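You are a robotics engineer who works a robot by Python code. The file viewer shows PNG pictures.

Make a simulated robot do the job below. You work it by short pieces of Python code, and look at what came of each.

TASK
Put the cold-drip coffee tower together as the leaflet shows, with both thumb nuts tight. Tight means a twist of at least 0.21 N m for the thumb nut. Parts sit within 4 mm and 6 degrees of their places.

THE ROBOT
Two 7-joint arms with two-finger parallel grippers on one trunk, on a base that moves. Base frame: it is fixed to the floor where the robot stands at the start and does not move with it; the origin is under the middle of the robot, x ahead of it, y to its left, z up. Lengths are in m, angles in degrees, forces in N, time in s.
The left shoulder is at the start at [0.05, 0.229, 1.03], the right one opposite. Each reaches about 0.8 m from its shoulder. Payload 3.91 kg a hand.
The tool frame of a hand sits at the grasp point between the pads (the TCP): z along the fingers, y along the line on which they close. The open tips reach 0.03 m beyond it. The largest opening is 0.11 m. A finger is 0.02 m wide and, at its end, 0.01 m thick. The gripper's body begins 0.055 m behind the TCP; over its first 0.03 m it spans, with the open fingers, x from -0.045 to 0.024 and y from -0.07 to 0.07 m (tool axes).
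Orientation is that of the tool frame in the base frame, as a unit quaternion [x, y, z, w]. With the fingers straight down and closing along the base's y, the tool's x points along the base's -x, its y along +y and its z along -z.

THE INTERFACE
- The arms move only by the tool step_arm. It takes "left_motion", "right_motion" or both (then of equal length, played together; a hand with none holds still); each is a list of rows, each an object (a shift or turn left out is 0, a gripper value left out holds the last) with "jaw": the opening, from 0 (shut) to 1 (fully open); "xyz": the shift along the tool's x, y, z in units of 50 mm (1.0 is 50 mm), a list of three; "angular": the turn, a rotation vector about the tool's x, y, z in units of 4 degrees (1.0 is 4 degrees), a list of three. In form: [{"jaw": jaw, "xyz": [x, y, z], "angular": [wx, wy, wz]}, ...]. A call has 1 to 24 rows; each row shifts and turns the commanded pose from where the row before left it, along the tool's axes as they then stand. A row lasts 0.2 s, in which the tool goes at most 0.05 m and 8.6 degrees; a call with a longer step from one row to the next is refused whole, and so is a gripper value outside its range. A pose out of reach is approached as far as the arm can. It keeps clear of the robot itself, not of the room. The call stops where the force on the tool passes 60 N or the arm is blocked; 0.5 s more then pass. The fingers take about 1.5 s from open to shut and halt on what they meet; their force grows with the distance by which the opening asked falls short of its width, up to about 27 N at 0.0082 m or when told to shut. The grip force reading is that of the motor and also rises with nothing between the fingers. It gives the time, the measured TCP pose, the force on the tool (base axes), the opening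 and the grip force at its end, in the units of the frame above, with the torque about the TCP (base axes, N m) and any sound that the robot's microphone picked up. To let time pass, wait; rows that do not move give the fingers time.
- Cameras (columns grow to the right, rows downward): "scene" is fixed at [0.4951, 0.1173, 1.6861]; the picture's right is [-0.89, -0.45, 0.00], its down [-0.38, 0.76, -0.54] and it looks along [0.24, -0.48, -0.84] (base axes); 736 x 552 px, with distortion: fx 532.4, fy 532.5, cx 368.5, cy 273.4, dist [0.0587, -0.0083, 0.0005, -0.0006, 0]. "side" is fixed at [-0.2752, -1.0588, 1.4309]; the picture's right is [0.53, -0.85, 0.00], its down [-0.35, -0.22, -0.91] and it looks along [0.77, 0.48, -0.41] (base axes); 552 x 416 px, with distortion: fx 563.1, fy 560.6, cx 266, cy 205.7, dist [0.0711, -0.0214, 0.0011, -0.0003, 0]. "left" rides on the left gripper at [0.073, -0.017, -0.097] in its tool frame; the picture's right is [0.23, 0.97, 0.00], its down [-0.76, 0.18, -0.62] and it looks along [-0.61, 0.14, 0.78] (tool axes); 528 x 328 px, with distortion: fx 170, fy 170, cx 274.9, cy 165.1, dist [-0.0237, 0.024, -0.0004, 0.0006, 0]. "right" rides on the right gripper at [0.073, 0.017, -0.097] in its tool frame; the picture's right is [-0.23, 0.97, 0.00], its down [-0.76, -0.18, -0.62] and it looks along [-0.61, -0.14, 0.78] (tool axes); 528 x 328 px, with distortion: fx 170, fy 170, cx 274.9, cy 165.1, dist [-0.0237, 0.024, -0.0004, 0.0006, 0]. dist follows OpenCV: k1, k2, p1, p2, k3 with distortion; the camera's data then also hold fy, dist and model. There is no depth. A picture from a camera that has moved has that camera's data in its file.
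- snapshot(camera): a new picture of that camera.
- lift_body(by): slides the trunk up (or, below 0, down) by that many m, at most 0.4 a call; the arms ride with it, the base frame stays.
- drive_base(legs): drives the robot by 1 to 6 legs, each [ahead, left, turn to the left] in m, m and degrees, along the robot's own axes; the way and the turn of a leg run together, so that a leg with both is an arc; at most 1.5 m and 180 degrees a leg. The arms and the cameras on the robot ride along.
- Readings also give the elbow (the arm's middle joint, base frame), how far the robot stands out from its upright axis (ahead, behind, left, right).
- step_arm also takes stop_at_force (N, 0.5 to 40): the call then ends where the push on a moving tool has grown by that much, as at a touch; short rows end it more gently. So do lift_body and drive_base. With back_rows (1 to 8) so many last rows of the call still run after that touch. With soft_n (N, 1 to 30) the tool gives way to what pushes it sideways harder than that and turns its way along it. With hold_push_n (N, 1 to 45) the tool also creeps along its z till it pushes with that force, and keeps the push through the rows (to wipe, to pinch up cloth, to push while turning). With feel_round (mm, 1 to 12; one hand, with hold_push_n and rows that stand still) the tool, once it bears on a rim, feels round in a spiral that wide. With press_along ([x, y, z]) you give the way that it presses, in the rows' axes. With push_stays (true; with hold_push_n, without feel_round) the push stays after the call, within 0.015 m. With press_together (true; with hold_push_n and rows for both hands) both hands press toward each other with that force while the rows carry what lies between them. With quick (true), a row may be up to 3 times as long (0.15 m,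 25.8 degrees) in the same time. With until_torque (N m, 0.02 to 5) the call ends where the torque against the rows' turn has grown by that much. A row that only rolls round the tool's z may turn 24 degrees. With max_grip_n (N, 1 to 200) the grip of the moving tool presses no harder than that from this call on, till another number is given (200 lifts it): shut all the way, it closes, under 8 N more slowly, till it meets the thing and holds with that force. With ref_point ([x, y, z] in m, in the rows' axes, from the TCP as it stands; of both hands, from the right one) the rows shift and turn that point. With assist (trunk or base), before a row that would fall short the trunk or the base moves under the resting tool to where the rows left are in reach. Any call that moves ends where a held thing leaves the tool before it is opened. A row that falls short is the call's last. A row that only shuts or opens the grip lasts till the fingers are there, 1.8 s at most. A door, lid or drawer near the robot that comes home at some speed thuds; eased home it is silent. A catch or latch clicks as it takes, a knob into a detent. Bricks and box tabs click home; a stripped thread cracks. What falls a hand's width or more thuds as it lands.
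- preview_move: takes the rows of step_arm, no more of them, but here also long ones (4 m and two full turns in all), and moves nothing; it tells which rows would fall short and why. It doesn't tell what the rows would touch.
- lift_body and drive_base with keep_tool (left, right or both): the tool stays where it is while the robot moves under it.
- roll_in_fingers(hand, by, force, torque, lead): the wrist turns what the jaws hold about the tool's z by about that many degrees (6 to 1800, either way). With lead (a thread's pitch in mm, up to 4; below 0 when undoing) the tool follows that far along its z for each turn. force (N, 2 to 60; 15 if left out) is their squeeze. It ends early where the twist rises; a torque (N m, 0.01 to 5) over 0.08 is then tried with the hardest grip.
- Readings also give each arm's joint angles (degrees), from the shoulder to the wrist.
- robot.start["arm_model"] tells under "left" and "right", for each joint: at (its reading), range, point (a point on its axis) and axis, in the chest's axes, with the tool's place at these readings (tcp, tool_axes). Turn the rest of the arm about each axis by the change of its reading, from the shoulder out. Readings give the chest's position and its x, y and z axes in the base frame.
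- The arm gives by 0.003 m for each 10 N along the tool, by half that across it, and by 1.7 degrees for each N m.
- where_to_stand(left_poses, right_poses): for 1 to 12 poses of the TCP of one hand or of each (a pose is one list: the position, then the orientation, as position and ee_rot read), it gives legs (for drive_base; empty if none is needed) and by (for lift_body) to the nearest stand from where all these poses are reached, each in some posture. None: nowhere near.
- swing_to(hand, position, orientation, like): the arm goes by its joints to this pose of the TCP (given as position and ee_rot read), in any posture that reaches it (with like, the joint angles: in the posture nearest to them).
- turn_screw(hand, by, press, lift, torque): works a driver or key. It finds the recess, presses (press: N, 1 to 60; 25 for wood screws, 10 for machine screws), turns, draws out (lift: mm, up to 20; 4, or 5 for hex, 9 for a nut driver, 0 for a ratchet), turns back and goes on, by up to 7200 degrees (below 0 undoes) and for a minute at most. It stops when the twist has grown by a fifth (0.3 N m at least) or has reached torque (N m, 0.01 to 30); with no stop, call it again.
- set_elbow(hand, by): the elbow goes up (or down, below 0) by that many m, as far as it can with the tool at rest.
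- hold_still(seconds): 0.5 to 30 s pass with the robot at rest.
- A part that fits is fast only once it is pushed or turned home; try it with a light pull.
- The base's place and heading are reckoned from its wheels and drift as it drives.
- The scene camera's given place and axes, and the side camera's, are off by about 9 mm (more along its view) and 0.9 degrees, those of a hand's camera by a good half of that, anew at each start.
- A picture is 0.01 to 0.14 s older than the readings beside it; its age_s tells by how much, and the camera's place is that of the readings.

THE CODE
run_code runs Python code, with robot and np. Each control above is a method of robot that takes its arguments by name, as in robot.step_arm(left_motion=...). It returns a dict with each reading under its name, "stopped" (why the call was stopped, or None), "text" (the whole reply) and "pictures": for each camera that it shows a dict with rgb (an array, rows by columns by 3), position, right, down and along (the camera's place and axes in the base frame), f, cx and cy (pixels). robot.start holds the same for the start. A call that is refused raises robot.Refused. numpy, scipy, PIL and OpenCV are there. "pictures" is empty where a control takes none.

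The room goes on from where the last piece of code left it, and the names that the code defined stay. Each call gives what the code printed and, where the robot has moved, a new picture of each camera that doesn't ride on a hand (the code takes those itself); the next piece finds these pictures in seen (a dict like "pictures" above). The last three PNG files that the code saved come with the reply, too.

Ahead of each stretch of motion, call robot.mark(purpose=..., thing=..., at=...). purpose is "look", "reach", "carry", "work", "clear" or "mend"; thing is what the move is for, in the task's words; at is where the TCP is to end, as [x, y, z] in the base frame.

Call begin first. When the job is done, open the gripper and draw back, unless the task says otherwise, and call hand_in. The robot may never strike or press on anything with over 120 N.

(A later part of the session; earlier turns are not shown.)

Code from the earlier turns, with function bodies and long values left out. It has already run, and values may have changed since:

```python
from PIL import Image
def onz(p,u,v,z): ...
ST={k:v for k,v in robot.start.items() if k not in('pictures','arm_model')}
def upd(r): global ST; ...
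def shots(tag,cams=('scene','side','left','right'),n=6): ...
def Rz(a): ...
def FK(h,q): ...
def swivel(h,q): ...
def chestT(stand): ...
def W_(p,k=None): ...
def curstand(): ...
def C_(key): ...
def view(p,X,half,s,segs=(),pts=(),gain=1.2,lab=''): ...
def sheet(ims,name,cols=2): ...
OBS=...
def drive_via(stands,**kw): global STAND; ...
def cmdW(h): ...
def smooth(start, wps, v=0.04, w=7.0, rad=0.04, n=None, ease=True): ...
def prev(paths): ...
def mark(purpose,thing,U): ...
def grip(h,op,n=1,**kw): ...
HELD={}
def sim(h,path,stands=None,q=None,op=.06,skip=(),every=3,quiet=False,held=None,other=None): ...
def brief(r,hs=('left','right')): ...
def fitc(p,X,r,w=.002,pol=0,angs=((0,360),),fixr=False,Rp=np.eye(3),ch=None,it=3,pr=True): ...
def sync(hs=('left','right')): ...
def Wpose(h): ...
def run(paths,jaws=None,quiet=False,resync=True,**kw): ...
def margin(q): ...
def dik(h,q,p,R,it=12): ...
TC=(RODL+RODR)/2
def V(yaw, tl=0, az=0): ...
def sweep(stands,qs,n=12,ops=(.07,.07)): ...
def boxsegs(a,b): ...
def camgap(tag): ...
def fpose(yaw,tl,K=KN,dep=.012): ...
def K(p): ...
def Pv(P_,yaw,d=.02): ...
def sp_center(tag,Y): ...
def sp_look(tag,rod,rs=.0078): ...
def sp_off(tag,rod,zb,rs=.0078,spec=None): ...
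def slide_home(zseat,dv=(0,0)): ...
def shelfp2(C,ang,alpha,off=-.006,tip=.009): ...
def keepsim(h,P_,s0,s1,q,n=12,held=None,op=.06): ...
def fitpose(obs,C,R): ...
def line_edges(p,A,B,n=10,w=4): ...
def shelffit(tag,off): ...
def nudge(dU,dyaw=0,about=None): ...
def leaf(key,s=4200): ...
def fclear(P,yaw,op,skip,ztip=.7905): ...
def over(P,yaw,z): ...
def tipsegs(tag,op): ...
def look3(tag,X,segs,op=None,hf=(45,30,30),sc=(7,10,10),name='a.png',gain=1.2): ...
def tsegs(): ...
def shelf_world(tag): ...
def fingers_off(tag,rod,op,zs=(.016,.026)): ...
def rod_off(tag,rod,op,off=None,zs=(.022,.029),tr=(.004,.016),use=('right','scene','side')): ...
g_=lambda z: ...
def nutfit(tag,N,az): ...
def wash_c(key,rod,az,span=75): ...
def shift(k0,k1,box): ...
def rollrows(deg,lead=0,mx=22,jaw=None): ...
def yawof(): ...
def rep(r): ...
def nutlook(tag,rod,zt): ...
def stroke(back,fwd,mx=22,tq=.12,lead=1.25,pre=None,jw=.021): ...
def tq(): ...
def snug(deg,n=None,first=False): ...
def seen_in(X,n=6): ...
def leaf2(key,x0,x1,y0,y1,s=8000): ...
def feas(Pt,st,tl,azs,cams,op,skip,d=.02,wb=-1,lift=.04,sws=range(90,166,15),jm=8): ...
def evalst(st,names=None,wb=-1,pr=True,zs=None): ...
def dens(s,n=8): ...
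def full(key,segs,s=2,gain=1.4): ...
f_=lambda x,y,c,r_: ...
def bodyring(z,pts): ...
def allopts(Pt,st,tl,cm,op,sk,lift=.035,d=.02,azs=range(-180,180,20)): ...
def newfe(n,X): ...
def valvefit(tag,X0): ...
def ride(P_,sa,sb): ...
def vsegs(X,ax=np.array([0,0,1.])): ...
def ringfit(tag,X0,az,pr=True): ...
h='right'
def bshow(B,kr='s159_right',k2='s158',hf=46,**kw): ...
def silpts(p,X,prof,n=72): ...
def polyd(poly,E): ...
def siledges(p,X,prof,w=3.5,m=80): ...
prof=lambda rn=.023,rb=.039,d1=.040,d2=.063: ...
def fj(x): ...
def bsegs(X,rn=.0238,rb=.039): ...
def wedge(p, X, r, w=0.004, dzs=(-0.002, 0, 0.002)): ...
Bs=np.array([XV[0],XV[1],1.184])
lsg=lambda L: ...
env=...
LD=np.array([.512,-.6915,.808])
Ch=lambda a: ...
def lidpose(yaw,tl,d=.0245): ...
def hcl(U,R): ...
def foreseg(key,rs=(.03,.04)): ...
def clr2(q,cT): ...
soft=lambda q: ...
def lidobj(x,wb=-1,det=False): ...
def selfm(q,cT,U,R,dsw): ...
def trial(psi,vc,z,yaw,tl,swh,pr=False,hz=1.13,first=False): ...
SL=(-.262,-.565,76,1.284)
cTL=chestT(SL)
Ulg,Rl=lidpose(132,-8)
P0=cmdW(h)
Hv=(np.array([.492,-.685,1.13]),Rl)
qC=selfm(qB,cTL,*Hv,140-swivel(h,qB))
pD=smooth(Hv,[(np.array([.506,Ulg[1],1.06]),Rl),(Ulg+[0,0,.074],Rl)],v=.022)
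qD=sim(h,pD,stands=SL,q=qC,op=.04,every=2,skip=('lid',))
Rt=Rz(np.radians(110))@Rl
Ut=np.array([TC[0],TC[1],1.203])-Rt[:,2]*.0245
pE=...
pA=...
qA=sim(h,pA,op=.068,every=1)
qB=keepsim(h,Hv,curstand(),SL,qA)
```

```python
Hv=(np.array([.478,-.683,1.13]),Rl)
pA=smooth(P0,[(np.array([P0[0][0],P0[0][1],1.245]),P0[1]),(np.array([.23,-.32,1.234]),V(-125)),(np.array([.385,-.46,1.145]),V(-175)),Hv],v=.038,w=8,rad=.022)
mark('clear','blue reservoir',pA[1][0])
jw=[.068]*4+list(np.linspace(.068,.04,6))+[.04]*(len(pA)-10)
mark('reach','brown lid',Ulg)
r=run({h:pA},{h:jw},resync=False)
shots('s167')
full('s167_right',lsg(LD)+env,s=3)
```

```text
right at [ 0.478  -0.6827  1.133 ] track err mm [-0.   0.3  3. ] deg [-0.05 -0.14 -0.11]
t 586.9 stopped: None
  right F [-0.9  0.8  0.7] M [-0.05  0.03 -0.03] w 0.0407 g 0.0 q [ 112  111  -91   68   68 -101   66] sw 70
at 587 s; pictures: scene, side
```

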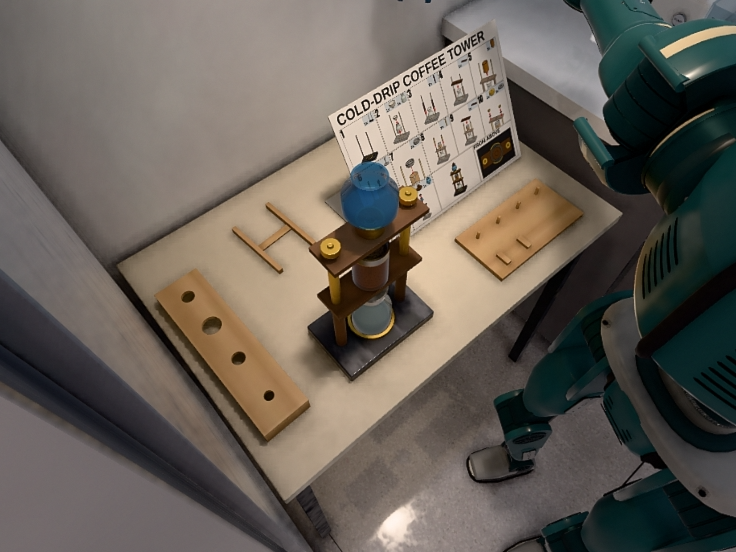

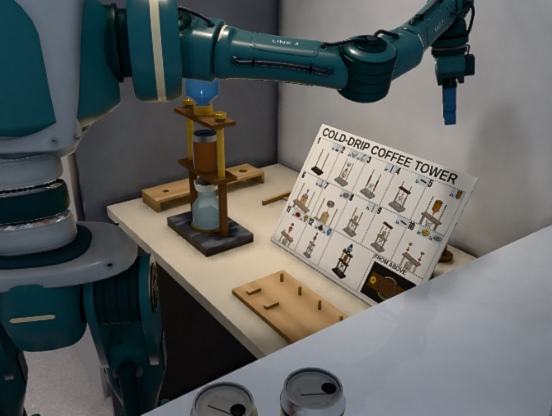

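```python
p=C_('s167_right')
Image.fromarray(full('s167_right',lsg(LD)+env,s=3)).save('a.png')
sheet([view(p,LD,24,13,lsg(LD),gain=1.5),view(p,LD,24,13,[],gain=1.5),view(C_('s167_scene'),Bs-[0,0,.02],40,8,bsegs(Bs),gain=1.4)],'b.png',3)
```

```text
at 587 s; pictures: a.png, b.png
```

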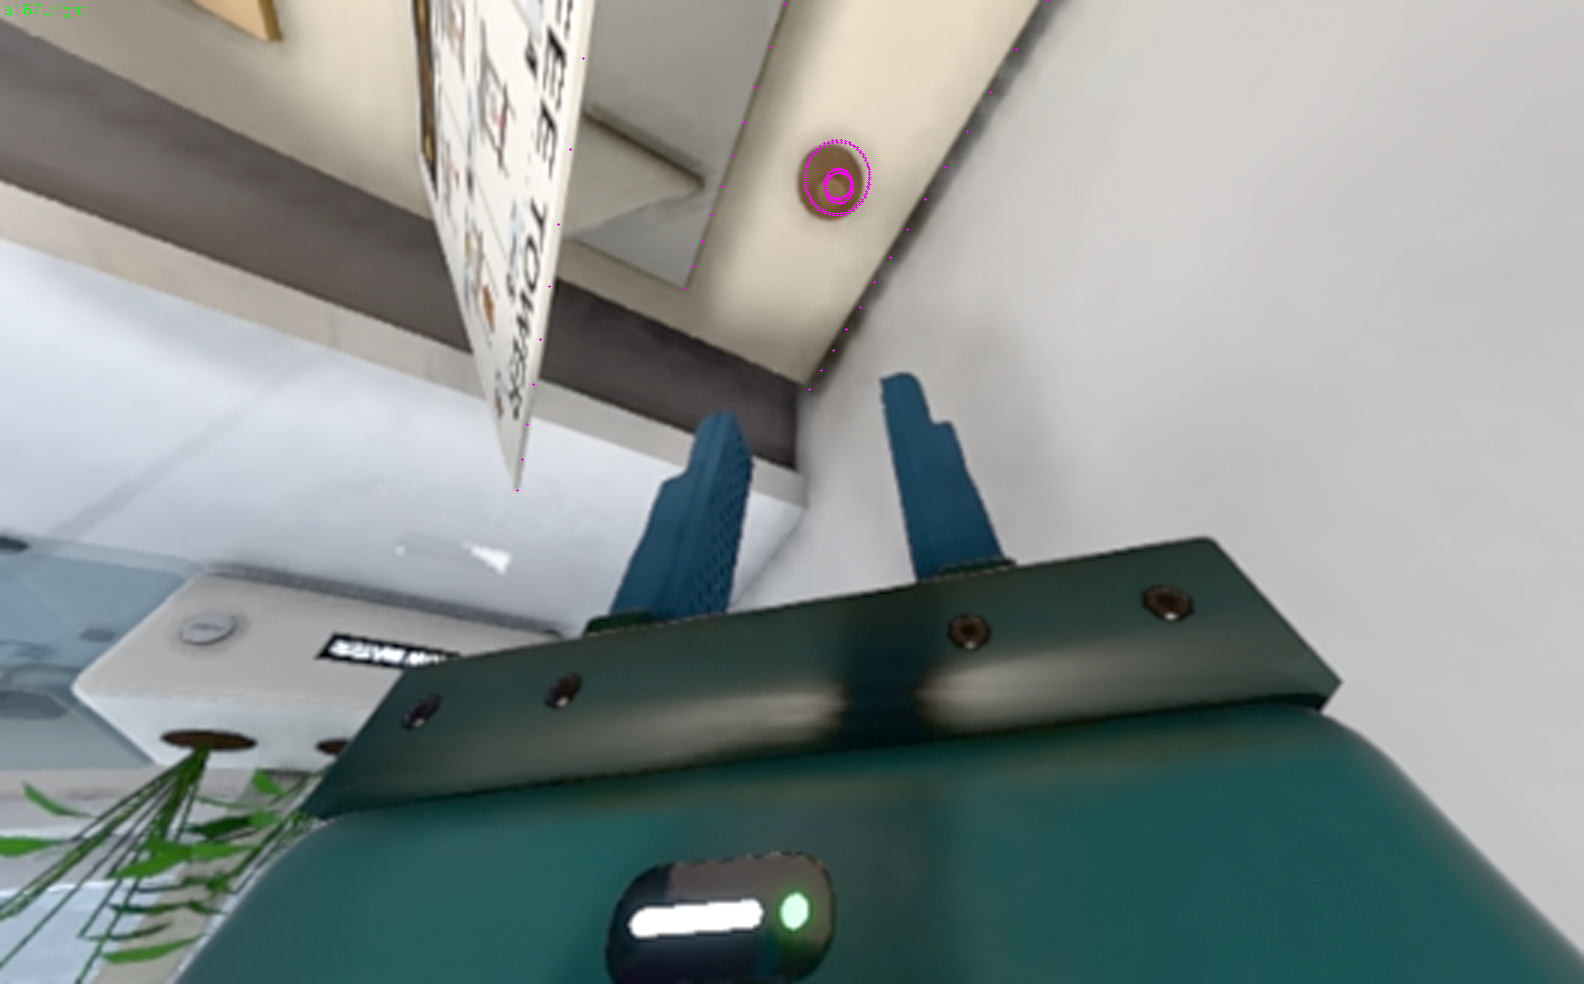

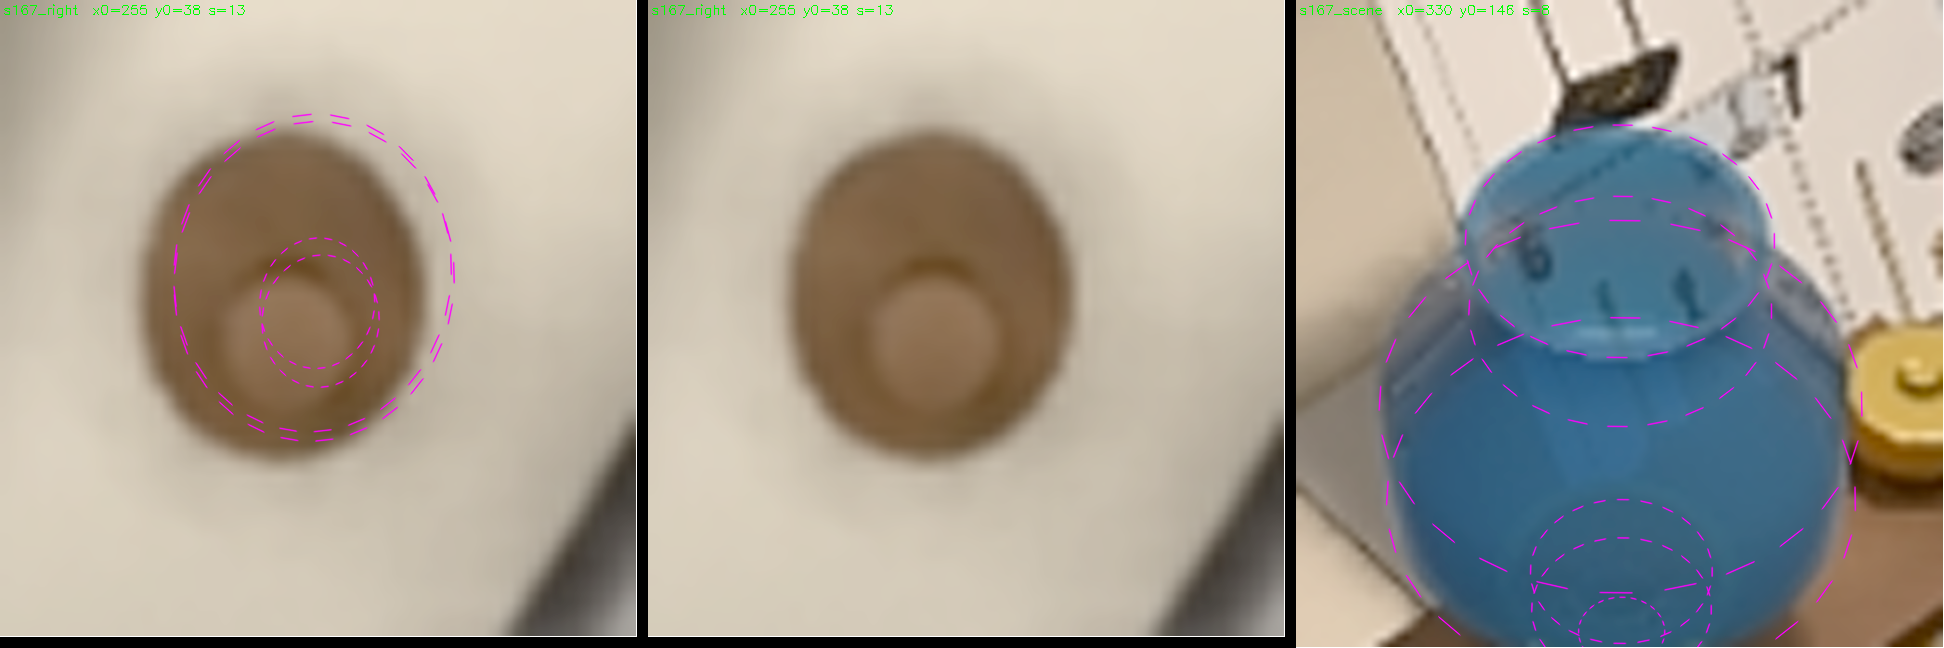

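```python
Xl,rl=fitc(p,np.array([.508,-.696,.787]),.0245,.004)
print('counter/wall corner',onz(p,803/3-.33,505/3-.33,.925).round(4),'table corner',onz(p,808/3-.33,384/3-.33,.78).round(4),'foot corner',onz(p,686/3-.33,289/3-.33,.784).round(4),'leaflet corner',onz(p,517/3-.33,493/3-.33,1.043).round(4))
print('table back edge',onz(p,1037/3-.33,0,.78).round(4))
sync();Hv=cmdW(h)
keepsim(h,Hv,curstand(),SL,ST['right_joint angles'])
mark('reach','brown lid',Ulg)
r=drive_via([SL[:3]],keep_tool='right');brief(r,(h,));sync()
print(Wpose(h)[0],Hv[0])
shots('s168')
Image.fromarray(full('s168_right',lsg(LD)+env,s=3)).save('a.png')
```

```text
fit s167 right [ 0.5085 -0.6965  0.787 ] r 0.0252 mad mm 0.17 72
counter/wall corner [ 0.5818 -0.8888  0.925 ] table corner [ 0.577  -0.8652  0.78  ] foot corner [ 0.4385 -0.8248  0.784 ] leaflet corner [ 0.3963 -0.8281  1.043 ]
table back edge [ 0.5764 -0.5511  0.78  ]
  worst arm (0.071, 'wall') hand (0.05, 'wall') held (9, '') arms 0.338 err 0.0 end [ 102  124  -84   79   72 -102   75] sw 74
stand 14 [-0.2614 -0.5639 75.7247  1.2849]
t 589.4 stopped: None
  right F [-0.6  0.5  0.2] M [ 0.01 -0.01  0.  ] w 0.0407 g 0.1 q [ 112  124  -86   78   65 -107   73] sw 65
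[ 0.4791 -0.6855  1.133 ] [ 0.478  -0.6827  1.133 ]
at 589 s; pictures: scene, side, a.png
```

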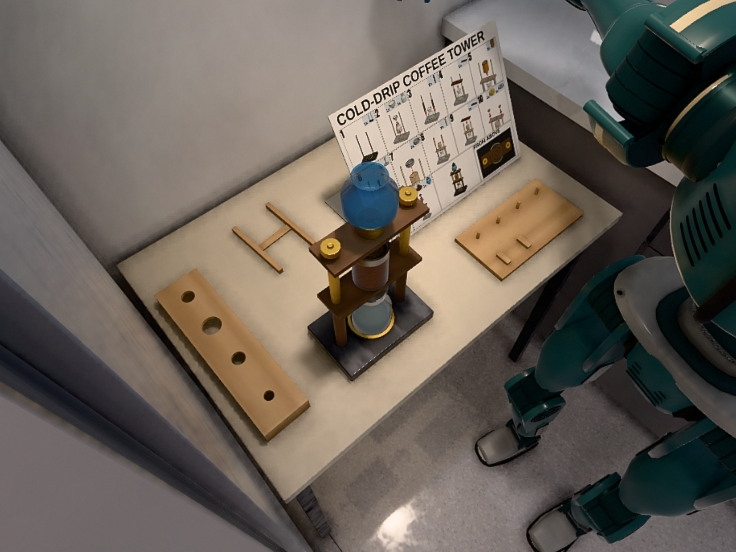

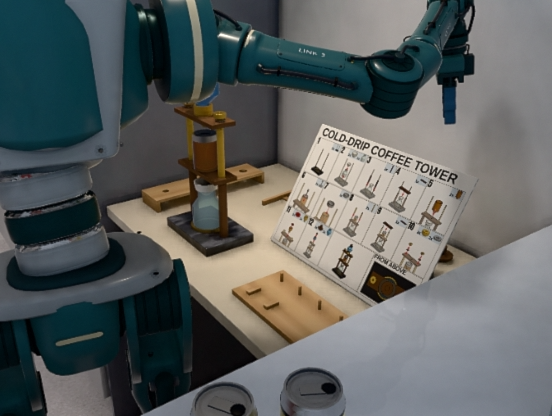

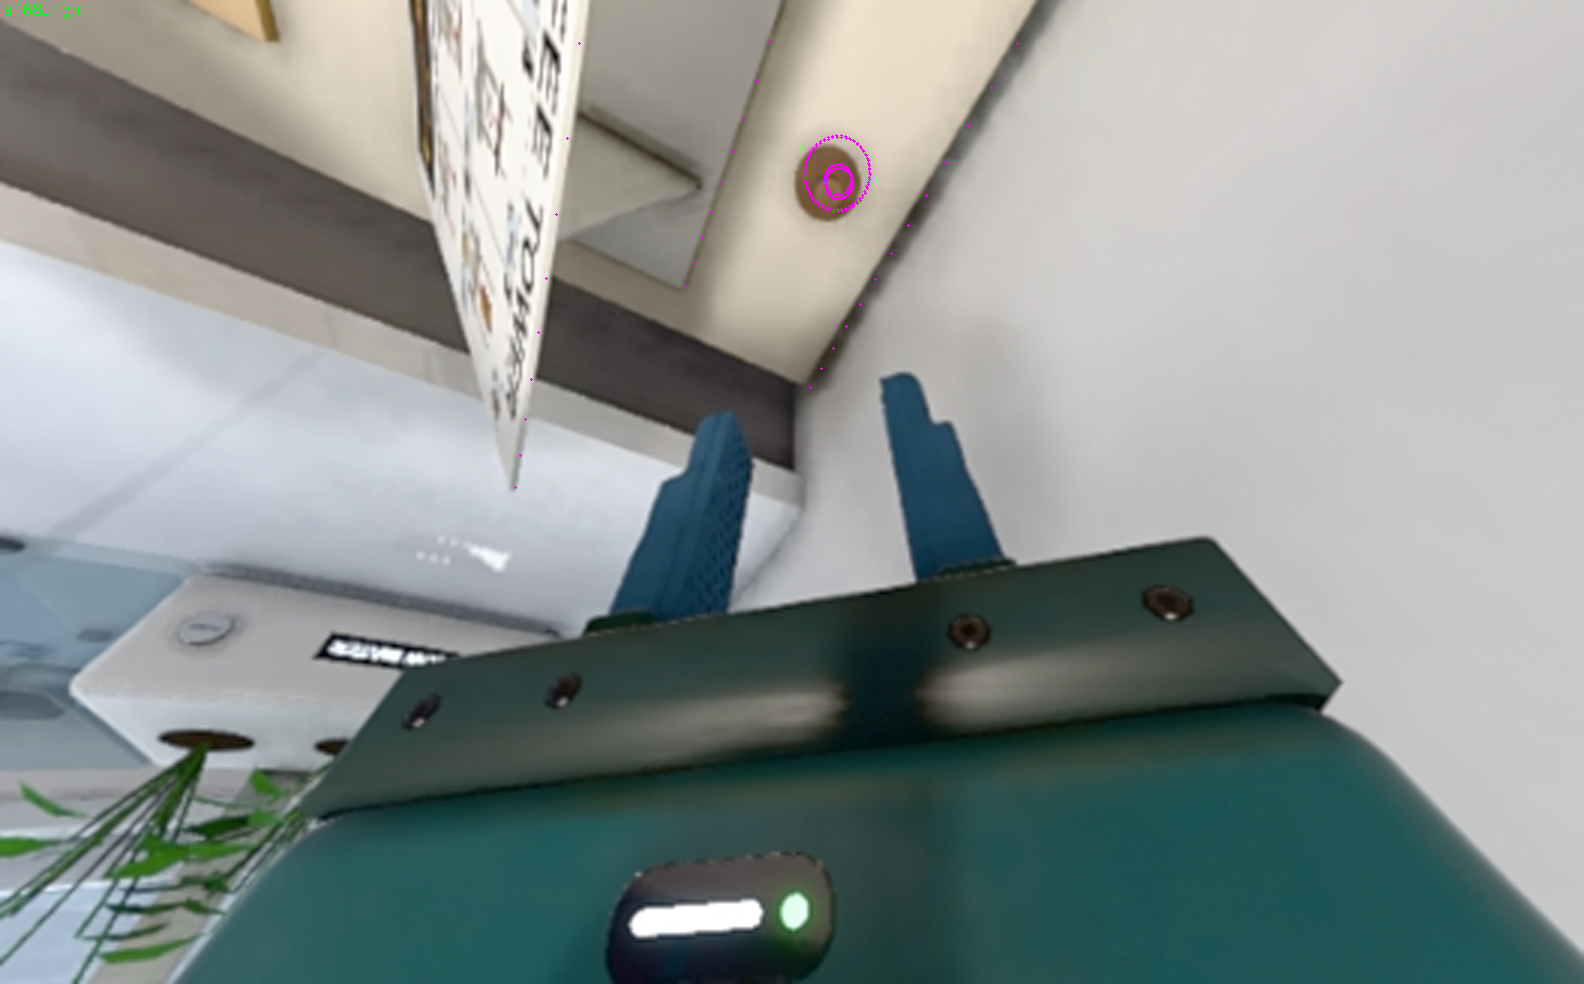

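```python
p=C_('s168_right');Xl2,rl=fitc(p,np.array([.508,-.698,.787]),.025,.004)
print('foot corner',onz(p,684/3-.33,289/3-.33,.784).round(4),'leaflet corner',onz(p,514/3-.33,492/3-.33,1.043).round(4))
LD=np.array([.5085,-.6985,.808]);KN=np.array([LD[0],LD[1],.8035]);OBS['lid']=('c',LD[0],LD[1],.025,.78,.809)
cs=curstand();cT=chestT(cs);Hv=cmdW(h);qn=np.array(ST['right_joint angles'],float)
for swh in(130,140,150):
    qC=selfm(qn,cT,*Hv,swh-swivel(h,qn));print(swh,qC.round(),(cT[1]@(FK(h,qC)['E']-FK(h,qn)['E'])).round(3))
    for yaw,tl in((125,-9),(135,-5),(143,-2)):
        for z in(1.22,1.205,1.19):
            Ug_,R_=lidpose(yaw,tl);q=qC;me=0;mm=99
            for U,R in smooth(Hv,[(np.array([.502,Ug_[1],1.05]),R_),(Ug_+[0,0,cs[3]-z],R_)],v=.022):
                q,e=dik(h,q,cT[1].T@(U-cT[0]),cT[1].T@R);me=max(me,e);mm=min(mm,margin(q))
            print('   ',yaw,tl,z,round(clr2(q,chestT((*cs[:3],z))),4),np.round(hcl(Ug_,R_),4),q.round().astype(int),round(swivel(h,q)),round(me,4),round(mm))
```

```text
fit s168 right [ 0.5084 -0.7005  0.787 ] r 0.0251 mad mm 0.17 72
foot corner [ 0.438  -0.8278  0.784 ] leaflet corner [ 0.3958 -0.8302  1.043 ]
130 [ 43. 129. -81.  78. 117. -66.  72.] [-0.008  0.027  0.189]
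    125 -9 1.22 0.0139 [0.0186 0.0341] [  55   96 -127   53  142  -39   65] 161 0.0 19
    125 -9 1.205 0.0121 [0.0186 0.0341] [  55   99 -123   55  135  -41   68] 156 0.0 19
    125 -9 1.19 0.0102 [0.0186 0.0341] [  54  102 -118   57  131  -43   71] 152 0.0 19
    135 -5 1.22 0.0166 [0.0202 0.0257] [  65   95 -139   49  152  -42   47] 163 0.0 8
    135 -5 1.205 0.0142 [0.0202 0.0257] [  64   99 -132   52  143  -44   51] 156 0.0 15
    135 -5 1.19 0.0117 [0.0202 0.0257] [  63  102 -125   54  136  -46   54] 151 0.0 19
    143 -2 1.22 0.0198 [0.0218 0.0215] [  67   95 -142   47  158  -45   34] 164 0.0044 5
    143 -2 1.205 0.0163 [0.0218 0.0215] [  72   98 -140   47  149  -48   37] 156 0.0 7
    143 -2 1.19 0.0136 [0.0218 0.0215] [  69  101 -131   50  141  -50   41] 151 0.0 16
140 [ 34. 130. -82.  78. 126. -61.  68.] [-0.006  0.049  0.211]
    125 -9 1.22 0.0146 [0.0186 0.0341] [  44   95 -119   53  146  -39   64] 164 0.0 18
    125 -9 1.205 0.0134 [0.0186 0.0341] [  42   98 -114   55  141  -40   66] 160 0.0 19
    125 -9 1.19 0.0121 [0.0186 0.0341] [  41  101 -110   57  138  -41   68] 158 0.0 19
    135 -5 1.22 0.0174 [0.0202 0.0257] [  56   95 -132   49  156  -42   45] 166 0.0 8
    135 -5 1.205 0.0155 [0.0202 0.0257] [  56   98 -126   52  148  -43   49] 159 0.0 16
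    135 -5 1.19 0.0137 [0.0202 0.0257] [  53  101 -120   54  143  -44   51] 156 0.0 19
    143 -2 1.22 0.0202 [0.0218 0.0215] [  62   95 -139   47  160  -45   33] 166 0.0043 4
    143 -2 1.205 0.0177 [0.0218 0.0215] [  63   97 -136   47  154  -47   35] 161 0.0 10
    143 -2 1.19 0.0153 [0.0218 0.0215] [  61  100 -128   50  147  -48   39] 155 0.0 17
150 [ 24. 131. -82.  78. 137. -56.  63.] [-0.002  0.074  0.228]
    125 -9 1.22 0.0151 [0.0186 0.0341] [  33   95 -110   53  149  -38   62] 166 0.0 15
    125 -9 1.205 0.0143 [0.0186 0.0341] [  32   97 -107   55  146  -39   64] 164 0.0 18
    125 -9 1.19 0.0132 [0.0186 0.0341] [  31  100 -104   57  143  -40   65] 162 0.0 18
    135 -5 1.22 0.0177 [0.0202 0.0257] [  49   94 -127   49  158  -41   44] 167 0.0 6
    135 -5 1.205 0.0162 [0.0202 0.0257] [  49   97 -122   52  151  -43   47] 162 0.0 13
    135 -5 1.19 0.0148 [0.0202 0.0257] [  46  100 -116   54  147  -44   49] 159 0.0 17
    143 -2 1.22 0.0205 [0.0218 0.0215] [  56   94 -134   47  162  -45   32] 168 0.0042 2
    143 -2 1.205 0.0184 [0.0218 0.0215] [  58   96 -132   47  157  -47   34] 163 0.0 7
    143 -2 1.19 0.0163 [0.0218 0.0215] [  56   99 -125   50  150  -48   37] 158 0.0 14
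at 589 s; pictures: none, as the robot has not moved
```

```python
Ulg,Rl=lidpose(140,-3)
mark('reach','brown lid',Ulg)
r=upd(robot.set_elbow(hand='right',by=.22));brief(r,(h,));sync()
print(Wpose(h)[0],W_(ST['right_elbow']).round(3),curstand())
Hv=cmdW(h)
pD=smooth(Hv,[(np.array([.502,Ulg[1],1.05]),Rl),(Ulg+[0,0,.085],Rl)],v=.025)
qD=sim(h,pD,op=.04,every=1,skip=('lid',))
print('final',clr2(qD,chestT((*curstand()[:3],curstand()[3]-.085))))
prev({h:pD})
```

```text
t 591.9 stopped: None
  right F [-0.4 -0.4 -0.7] M [-0.04 -0.04 -0.03] w 0.0407 g 0.0 q [ 30 130 -82  78 130 -59  67] sw 144
[ 0.4782 -0.6855  1.1342] [ 0.194 -0.721  1.449] (np.float64(-0.26110284301644227), np.float64(-0.563872206266874), np.float64(75.73270697616283), np.float64(1.2849))
   0 [ 0.482 -0.687  1.122] [ 31 129 -83  77 130 -59  65] sw 144 err 0.0 (0.068, 'wall') (0.046, 'wall')  0.338
   1 [ 0.488 -0.691  1.1  ] [ 34 125 -86  74 131 -58  61] sw 143 err 0.0 (0.06, 'wall') (0.04, 'wall')  0.338
   2 [ 0.494 -0.694  1.077] [ 36 122 -89  70 132 -58  57] sw 143 err 0.0 (0.052, 'wall') (0.034, 'wall')  0.338
   3 [ 0.499 -0.696  1.055] [ 39 118 -93  67 133 -57  53] sw 143 err 0.0 (0.045, 'wall') (0.029, 'wall')  0.338
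   4 [ 0.502 -0.697  1.032] [ 41 115 -97  64 134 -56  51] sw 144 err 0.0 (0.041, 'wall') (0.026, 'wall')  0.338
   5 [ 0.504 -0.698  1.009] [  43  112 -100   62  136  -54   49] sw 146 err 0.0 (0.04, 'wall') (0.025, 'wall')  0.338
   6 [ 0.505 -0.698  0.985] [  45  109 -105   60  138  -51   48] sw 148 err 0.0 (0.039, 'wall') (0.024, 'wall')  0.338
   7 [ 0.506 -0.698  0.962] [  47  106 -110   57  140  -49   47] sw 151 err 0.0 (0.039, 'wall') (0.022, 'leaflet')  0.338
   8 [ 0.506 -0.698  0.939] [  51  103 -117   54  144  -48   44] sw 154 err 0.0 (0.039, 'wall') (0.022, 'leaflet')  0.338
   9 [ 0.507 -0.698  0.921] [  55  100 -124   51  148  -46   42] sw 157 err 0.0 (0.039, 'wall') (0.021, 'wall')  0.338
   10 [ 0.508 -0.698  0.913] [  57   98 -128   50  151  -46   41] sw 159 err 0.0 (0.039, 'wall') (0.021, 'wall')  0.338
  worst arm (0.039, 'wall') hand (0.021, 'wall') held (9, '') arms 0.338 err 0.0 end [  57   98 -128   50  151  -46   41] sw 159
final 0.016688347651740106
every row is in reach
at 592 s; pictures: scene, side
```

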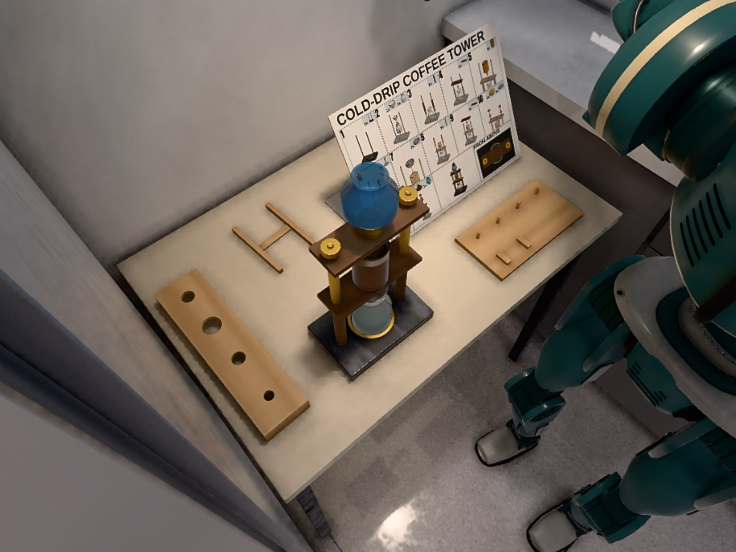

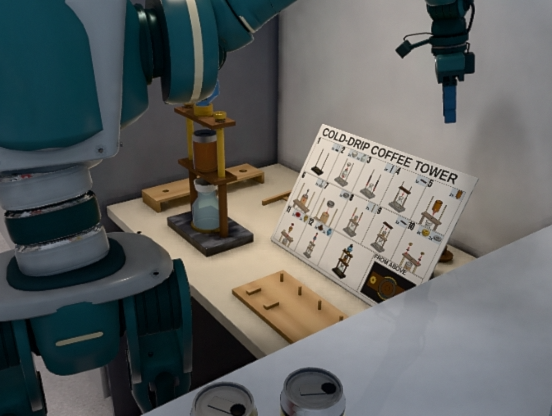

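```python
mark('reach','brown lid',Ulg)
r=run({h:pD},resync=False)
shots('s169')
p=C_('s169_right');Xl3,rl=fitc(p,np.array([.5085,-.6985,.787]),.025,.004)
qq=np.array(ST['right_joint angles'],float)
print('final clearance',clr2(qq,chestT((*curstand()[:3],curstand()[3]-.085))))
pp,X,sg,pts=foreseg('s169_side')
sheet([view(p,LD,40,8,lsg(LD),gain=1.5),view(p,LD,40,8,[],gain=1.5),view(pp,np.array([.42,-.70,1.06]),80,4,sg+env,pts,gain=1.6)],'a.png',3)
```

```text
right at [ 0.5083 -0.6983  0.9128] track err mm [ 0.7 -0.7 -0.2] deg [-0.1  -0.04  0.15]
t 594.4 stopped: None
  right F [ 0.3  0.5 -1. ] M [-0.01 -0.03  0.04] w 0.0407 g 0.1 q [  51   98 -124   50  154  -45   39] sw 162
   fit s169 right [ 0.5081 -0.7013  0.787 ] r 0.0253 mad mm 0.18 72
final clearance 0.017380049537289846
at 594 s; pictures: scene, side, a.png
```

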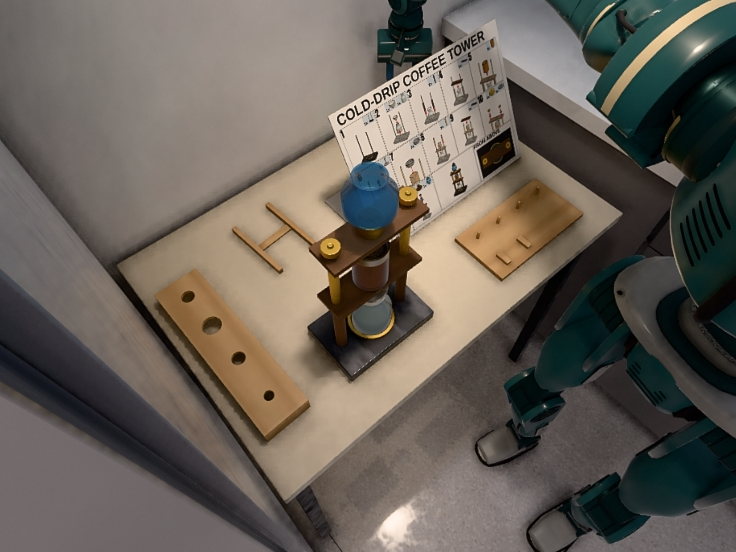

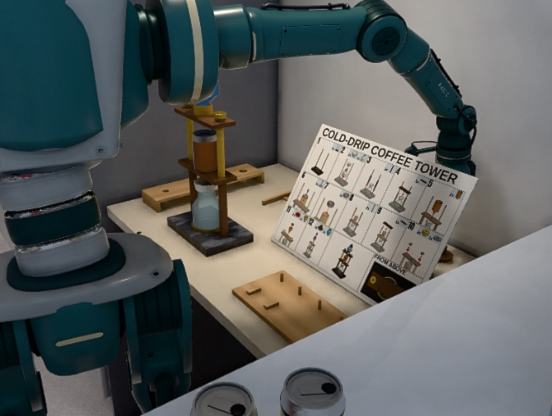

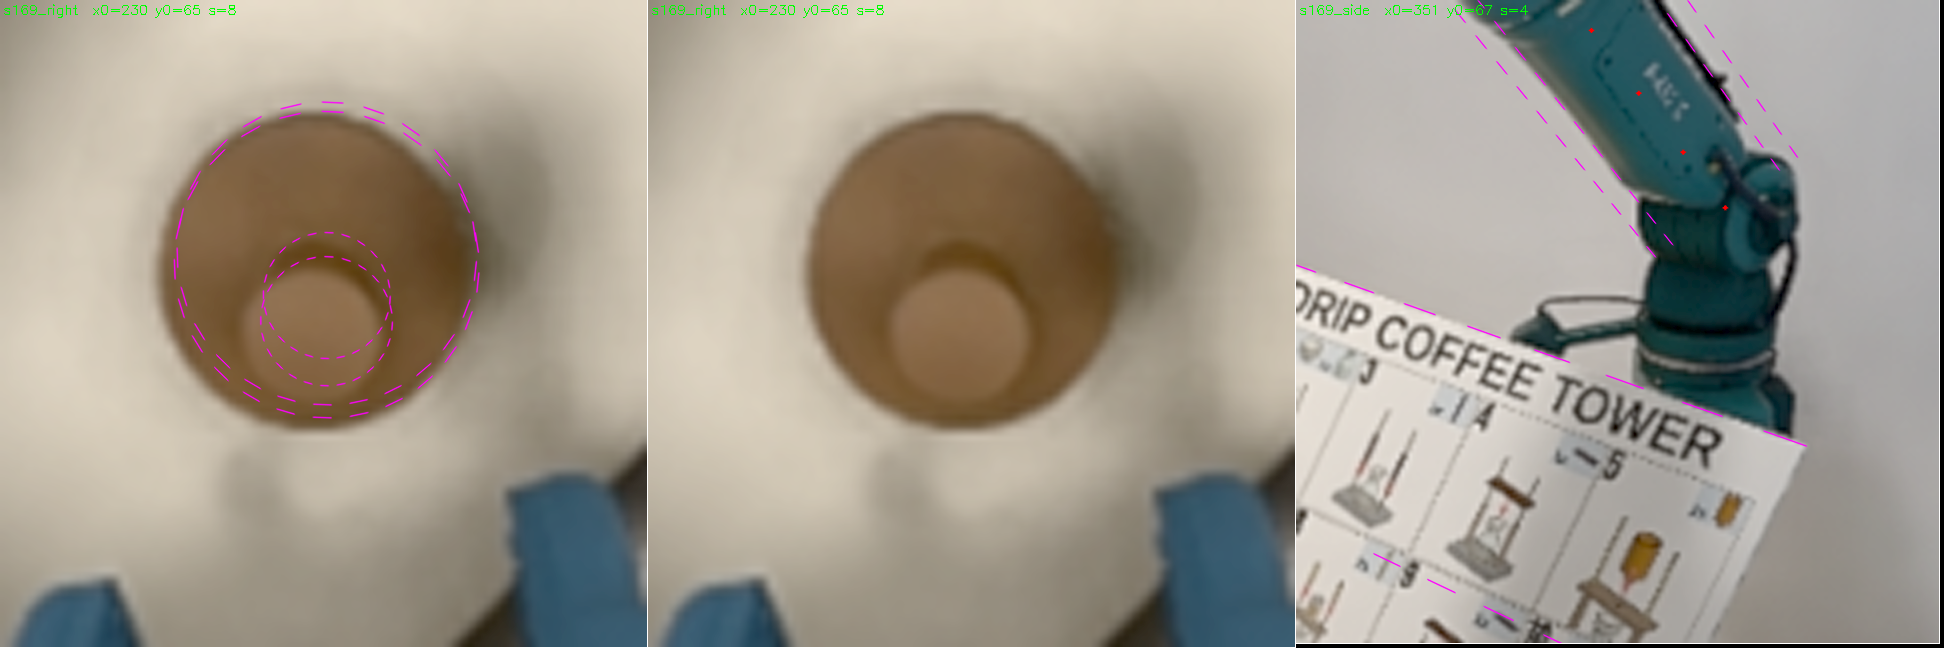

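```python
Xk,rk=fitc(p,np.array([.508,-.7013,.808]),.0103,.002,pol=0)
mark('reach','brown lid',[.508,-.7005,.829])
r=upd(robot.lift_body(by=-.082));brief(r,(h,));sync()
print(Wpose(h)[0],curstand())
shots('s170')
p=C_('s170_right');LD=np.array([.5081,-.7013,.808])
Xl4,rl=fitc(p,np.array([.5081,-.7013,.787]),.0253,.004,angs=((90,230),),fixr=True)
qq=np.array(ST['right_joint angles'],float);print('clearance',clr2(qq,chestT(curstand())))
pp,X,sg,pts=foreseg('s170_side')
sheet([view(p,LD,53,6,lsg(LD)+tipsegs('s170',.0407),gain=1.5),view(p,LD,53,6,[],gain=1.5),view(pp,np.array([.42,-.70,1.0]),80,4,sg+env,pts,gain=1.6)],'a.png',3)
```

```text
fit s169 right [ 0.5081 -0.7016  0.808 ] r 0.01 mad mm 0.07 72
t 596.0 stopped: None
  right F [ 1.2 -0.2 -0.4] M [-0.02 -0.04  0.01] w 0.0407 g 0.0 q [  49   97 -123   50  155  -45   39] sw 163
[ 0.5079 -0.698   0.8329] (np.float64(-0.2610817746209353), np.float64(-0.5626640853612065), np.float64(75.73270697616283), np.float64(1.2039))
   fit s170 right [ 0.5078 -0.7006  0.787 ] r 0.0253 mad mm 0.11 28
clearance 0.020545751031346496
at 596 s; pictures: scene, side, a.png
```

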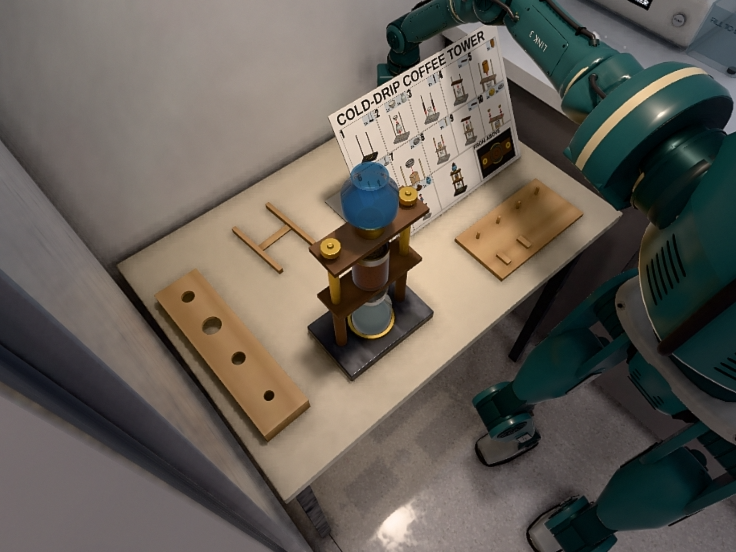

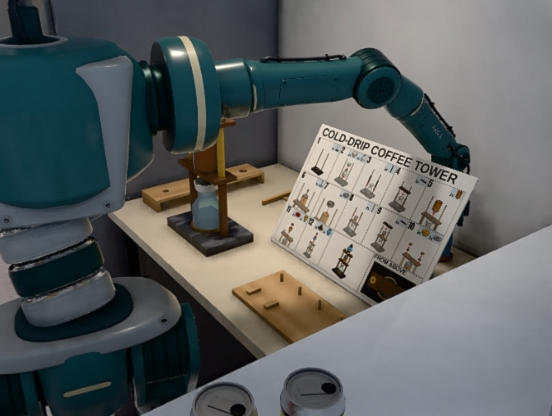

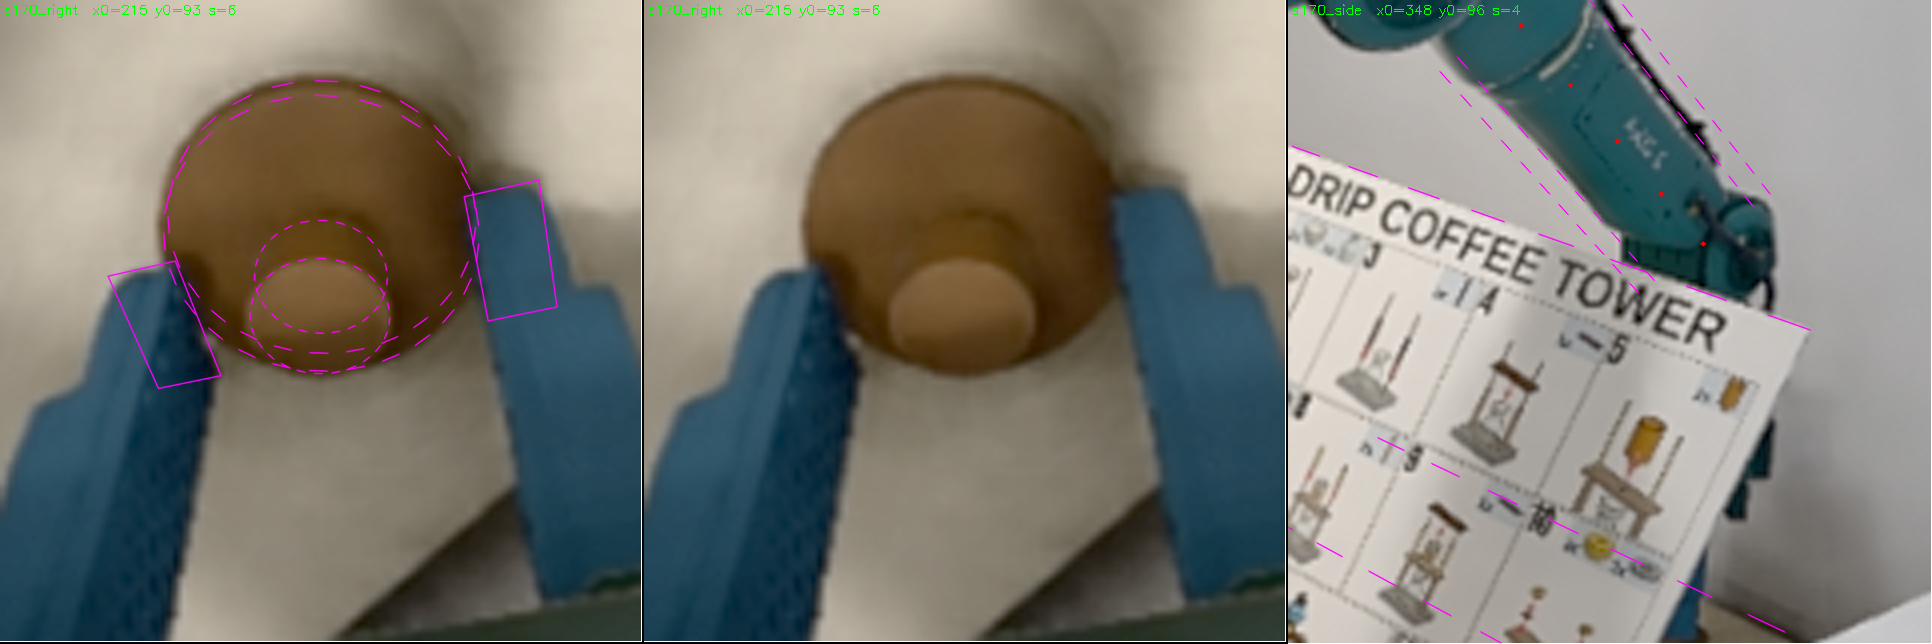

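```python
P1=cmdW(h);dU=np.array([-.0010,-.0023,-.006])
mark('reach','brown lid',P1[0]+dU)
r=run({h:[(P1[0]+dU*.6,P1[1]),(P1[0]+dU,P1[1])]},{h:[.036,.032]},resync=False,quiet=True)
r=grip(h,0,max_grip_n=200);sync()
print(Wpose(h)[0])
shots('s171');p=C_('s171_right')
qq=np.array(ST['right_joint angles'],float);print('clearance',clr2(qq,chestT(curstand())))
Xl5,rl=fitc(p,np.array([.5079,-.701,.787]),.0253,.004,angs=((100,220),),fixr=True)
sheet([view(p,LD,53,6,lsg(LD)+tipsegs('s171',ST['right_gripper_width']),gain=1.5),view(p,LD,53,6,[],gain=1.5),view(C_('s171_side'),LD,26,12,lsg(LD),gain=1.6)],'a.png',3)
```

```text
t 598.0 stopped: None
  right F [-0.7 -0.2  0.2] M [-0.01  0.01  0.  ] w 0.0185 g 26.9 q [  49   97 -125   49  157  -44   38] sw 164
[ 0.5054 -0.7002  0.8288]
clearance 0.01746289464900342
   fit s171 right [ 0.5066 -0.7006  0.787 ] r 0.0253 mad mm 0.09 24
at 598 s; pictures: scene, side, a.png
```

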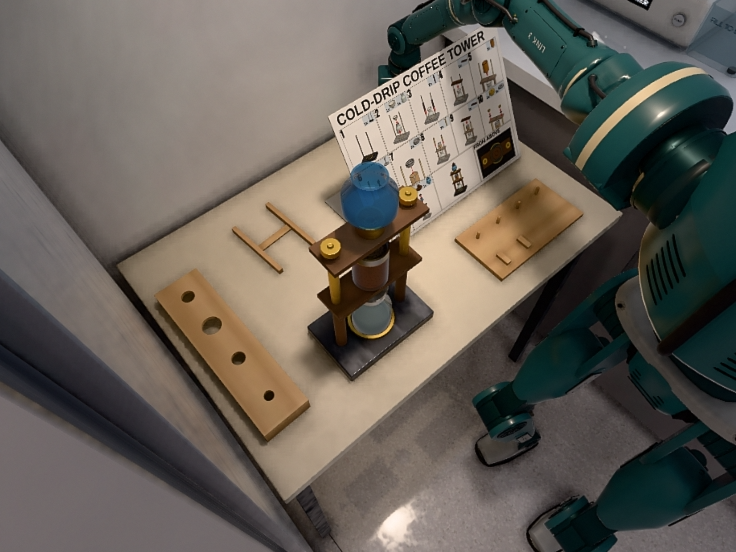

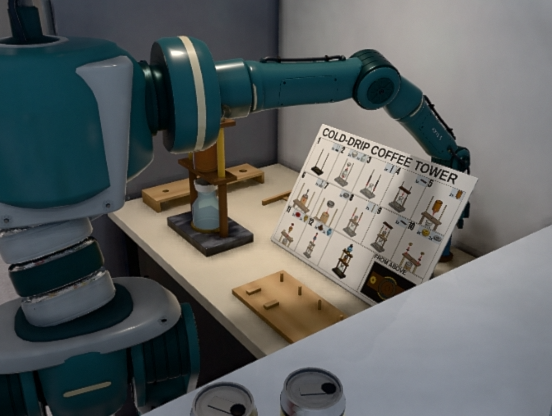

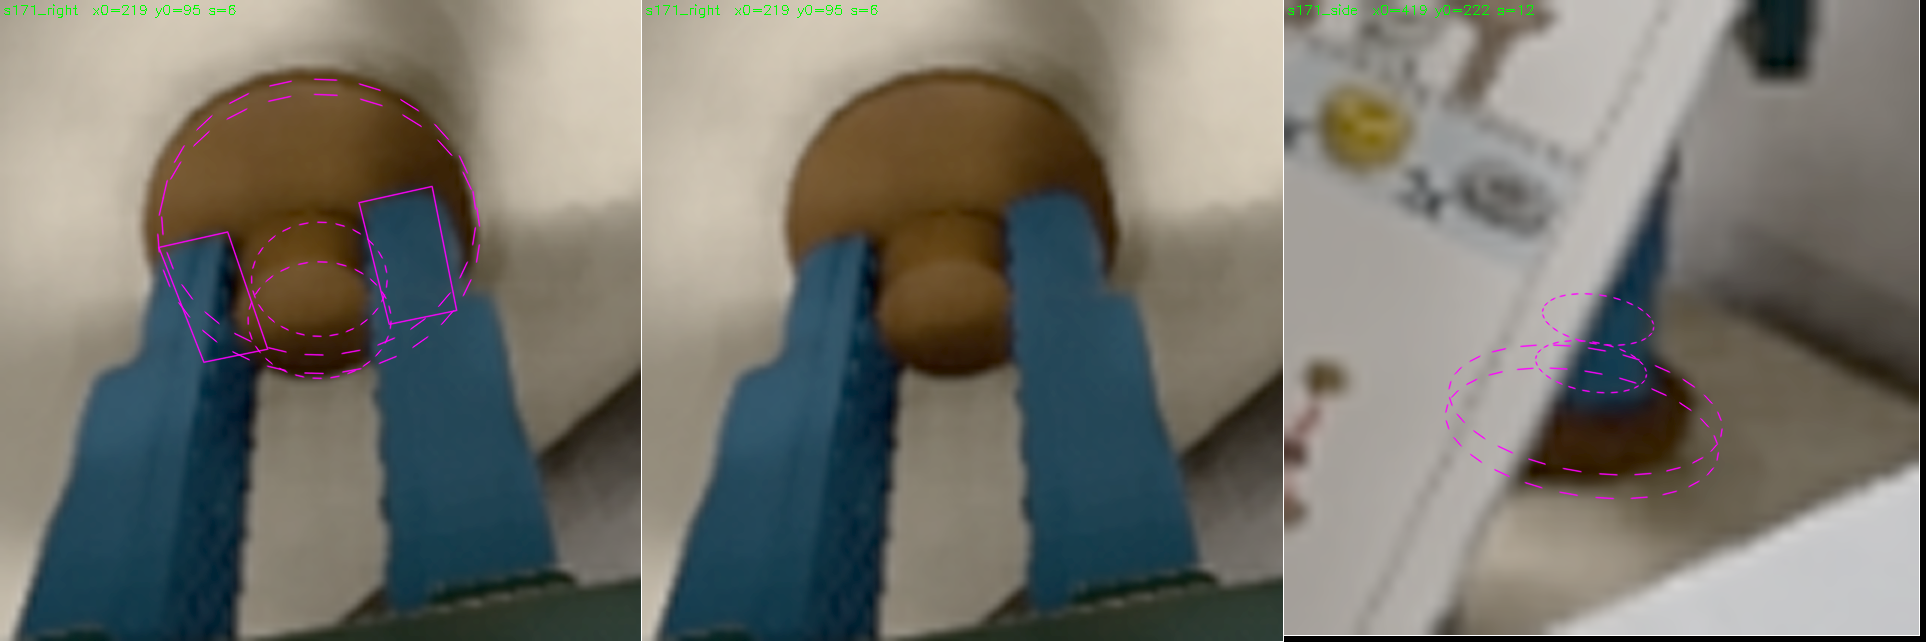

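```python
Ug_,Rg_=Wpose(h);Lc=np.array([Xl5[0],Xl5[1],.780])  # lid underside centre
HELD[h]=(Rg_.T@(Lc-Ug_),Rg_.T.copy());print(HELD[h][0]*1e3, ST['trunk travel left (down, up)'])
mark('carry','brown lid',[TC[0],TC[1],1.227])
r=upd(robot.lift_body(by=.078));brief(r,(h,));sync()
shots('s172');p=C_('s172_right');U,R=Wpose(h);Lh=U+R@HELD[h][0];print(U,curstand())
Xl6,rl=fitc(p,Lh+[0,0,.007],.0253,.003,angs=((100,220),),fixr=True);print(Lh)
sheet([view(p,Lh+[0,0,.028],53,6,lsg(Lh+[0,0,.028]),gain=1.5),view(p,Lh+[0,0,.028],53,6,[],gain=1.5)],'a.png',3)
```

```text
[ 1.4518  0.4894 48.7908] [-0.423, 0.08]
t 599.5 stopped: None
  right F [-0.1 -0.9  0. ] M [-0.02  0.05  0.  ] w 0.0185 g 27.4 q [  49   97 -124   50  157  -44   38] sw 164
[ 0.5057 -0.701   0.9051] (np.float64(-0.2610443380944457), np.float64(-0.565263815829252), np.float64(75.73270697616283), np.float64(1.2818))
   fit s172 right [ 0.507  -0.7015  0.8633] r 0.0253 mad mm 0.08 24
[ 0.5069 -0.7015  0.8563]
at 600 s; pictures: scene, side, a.png
```

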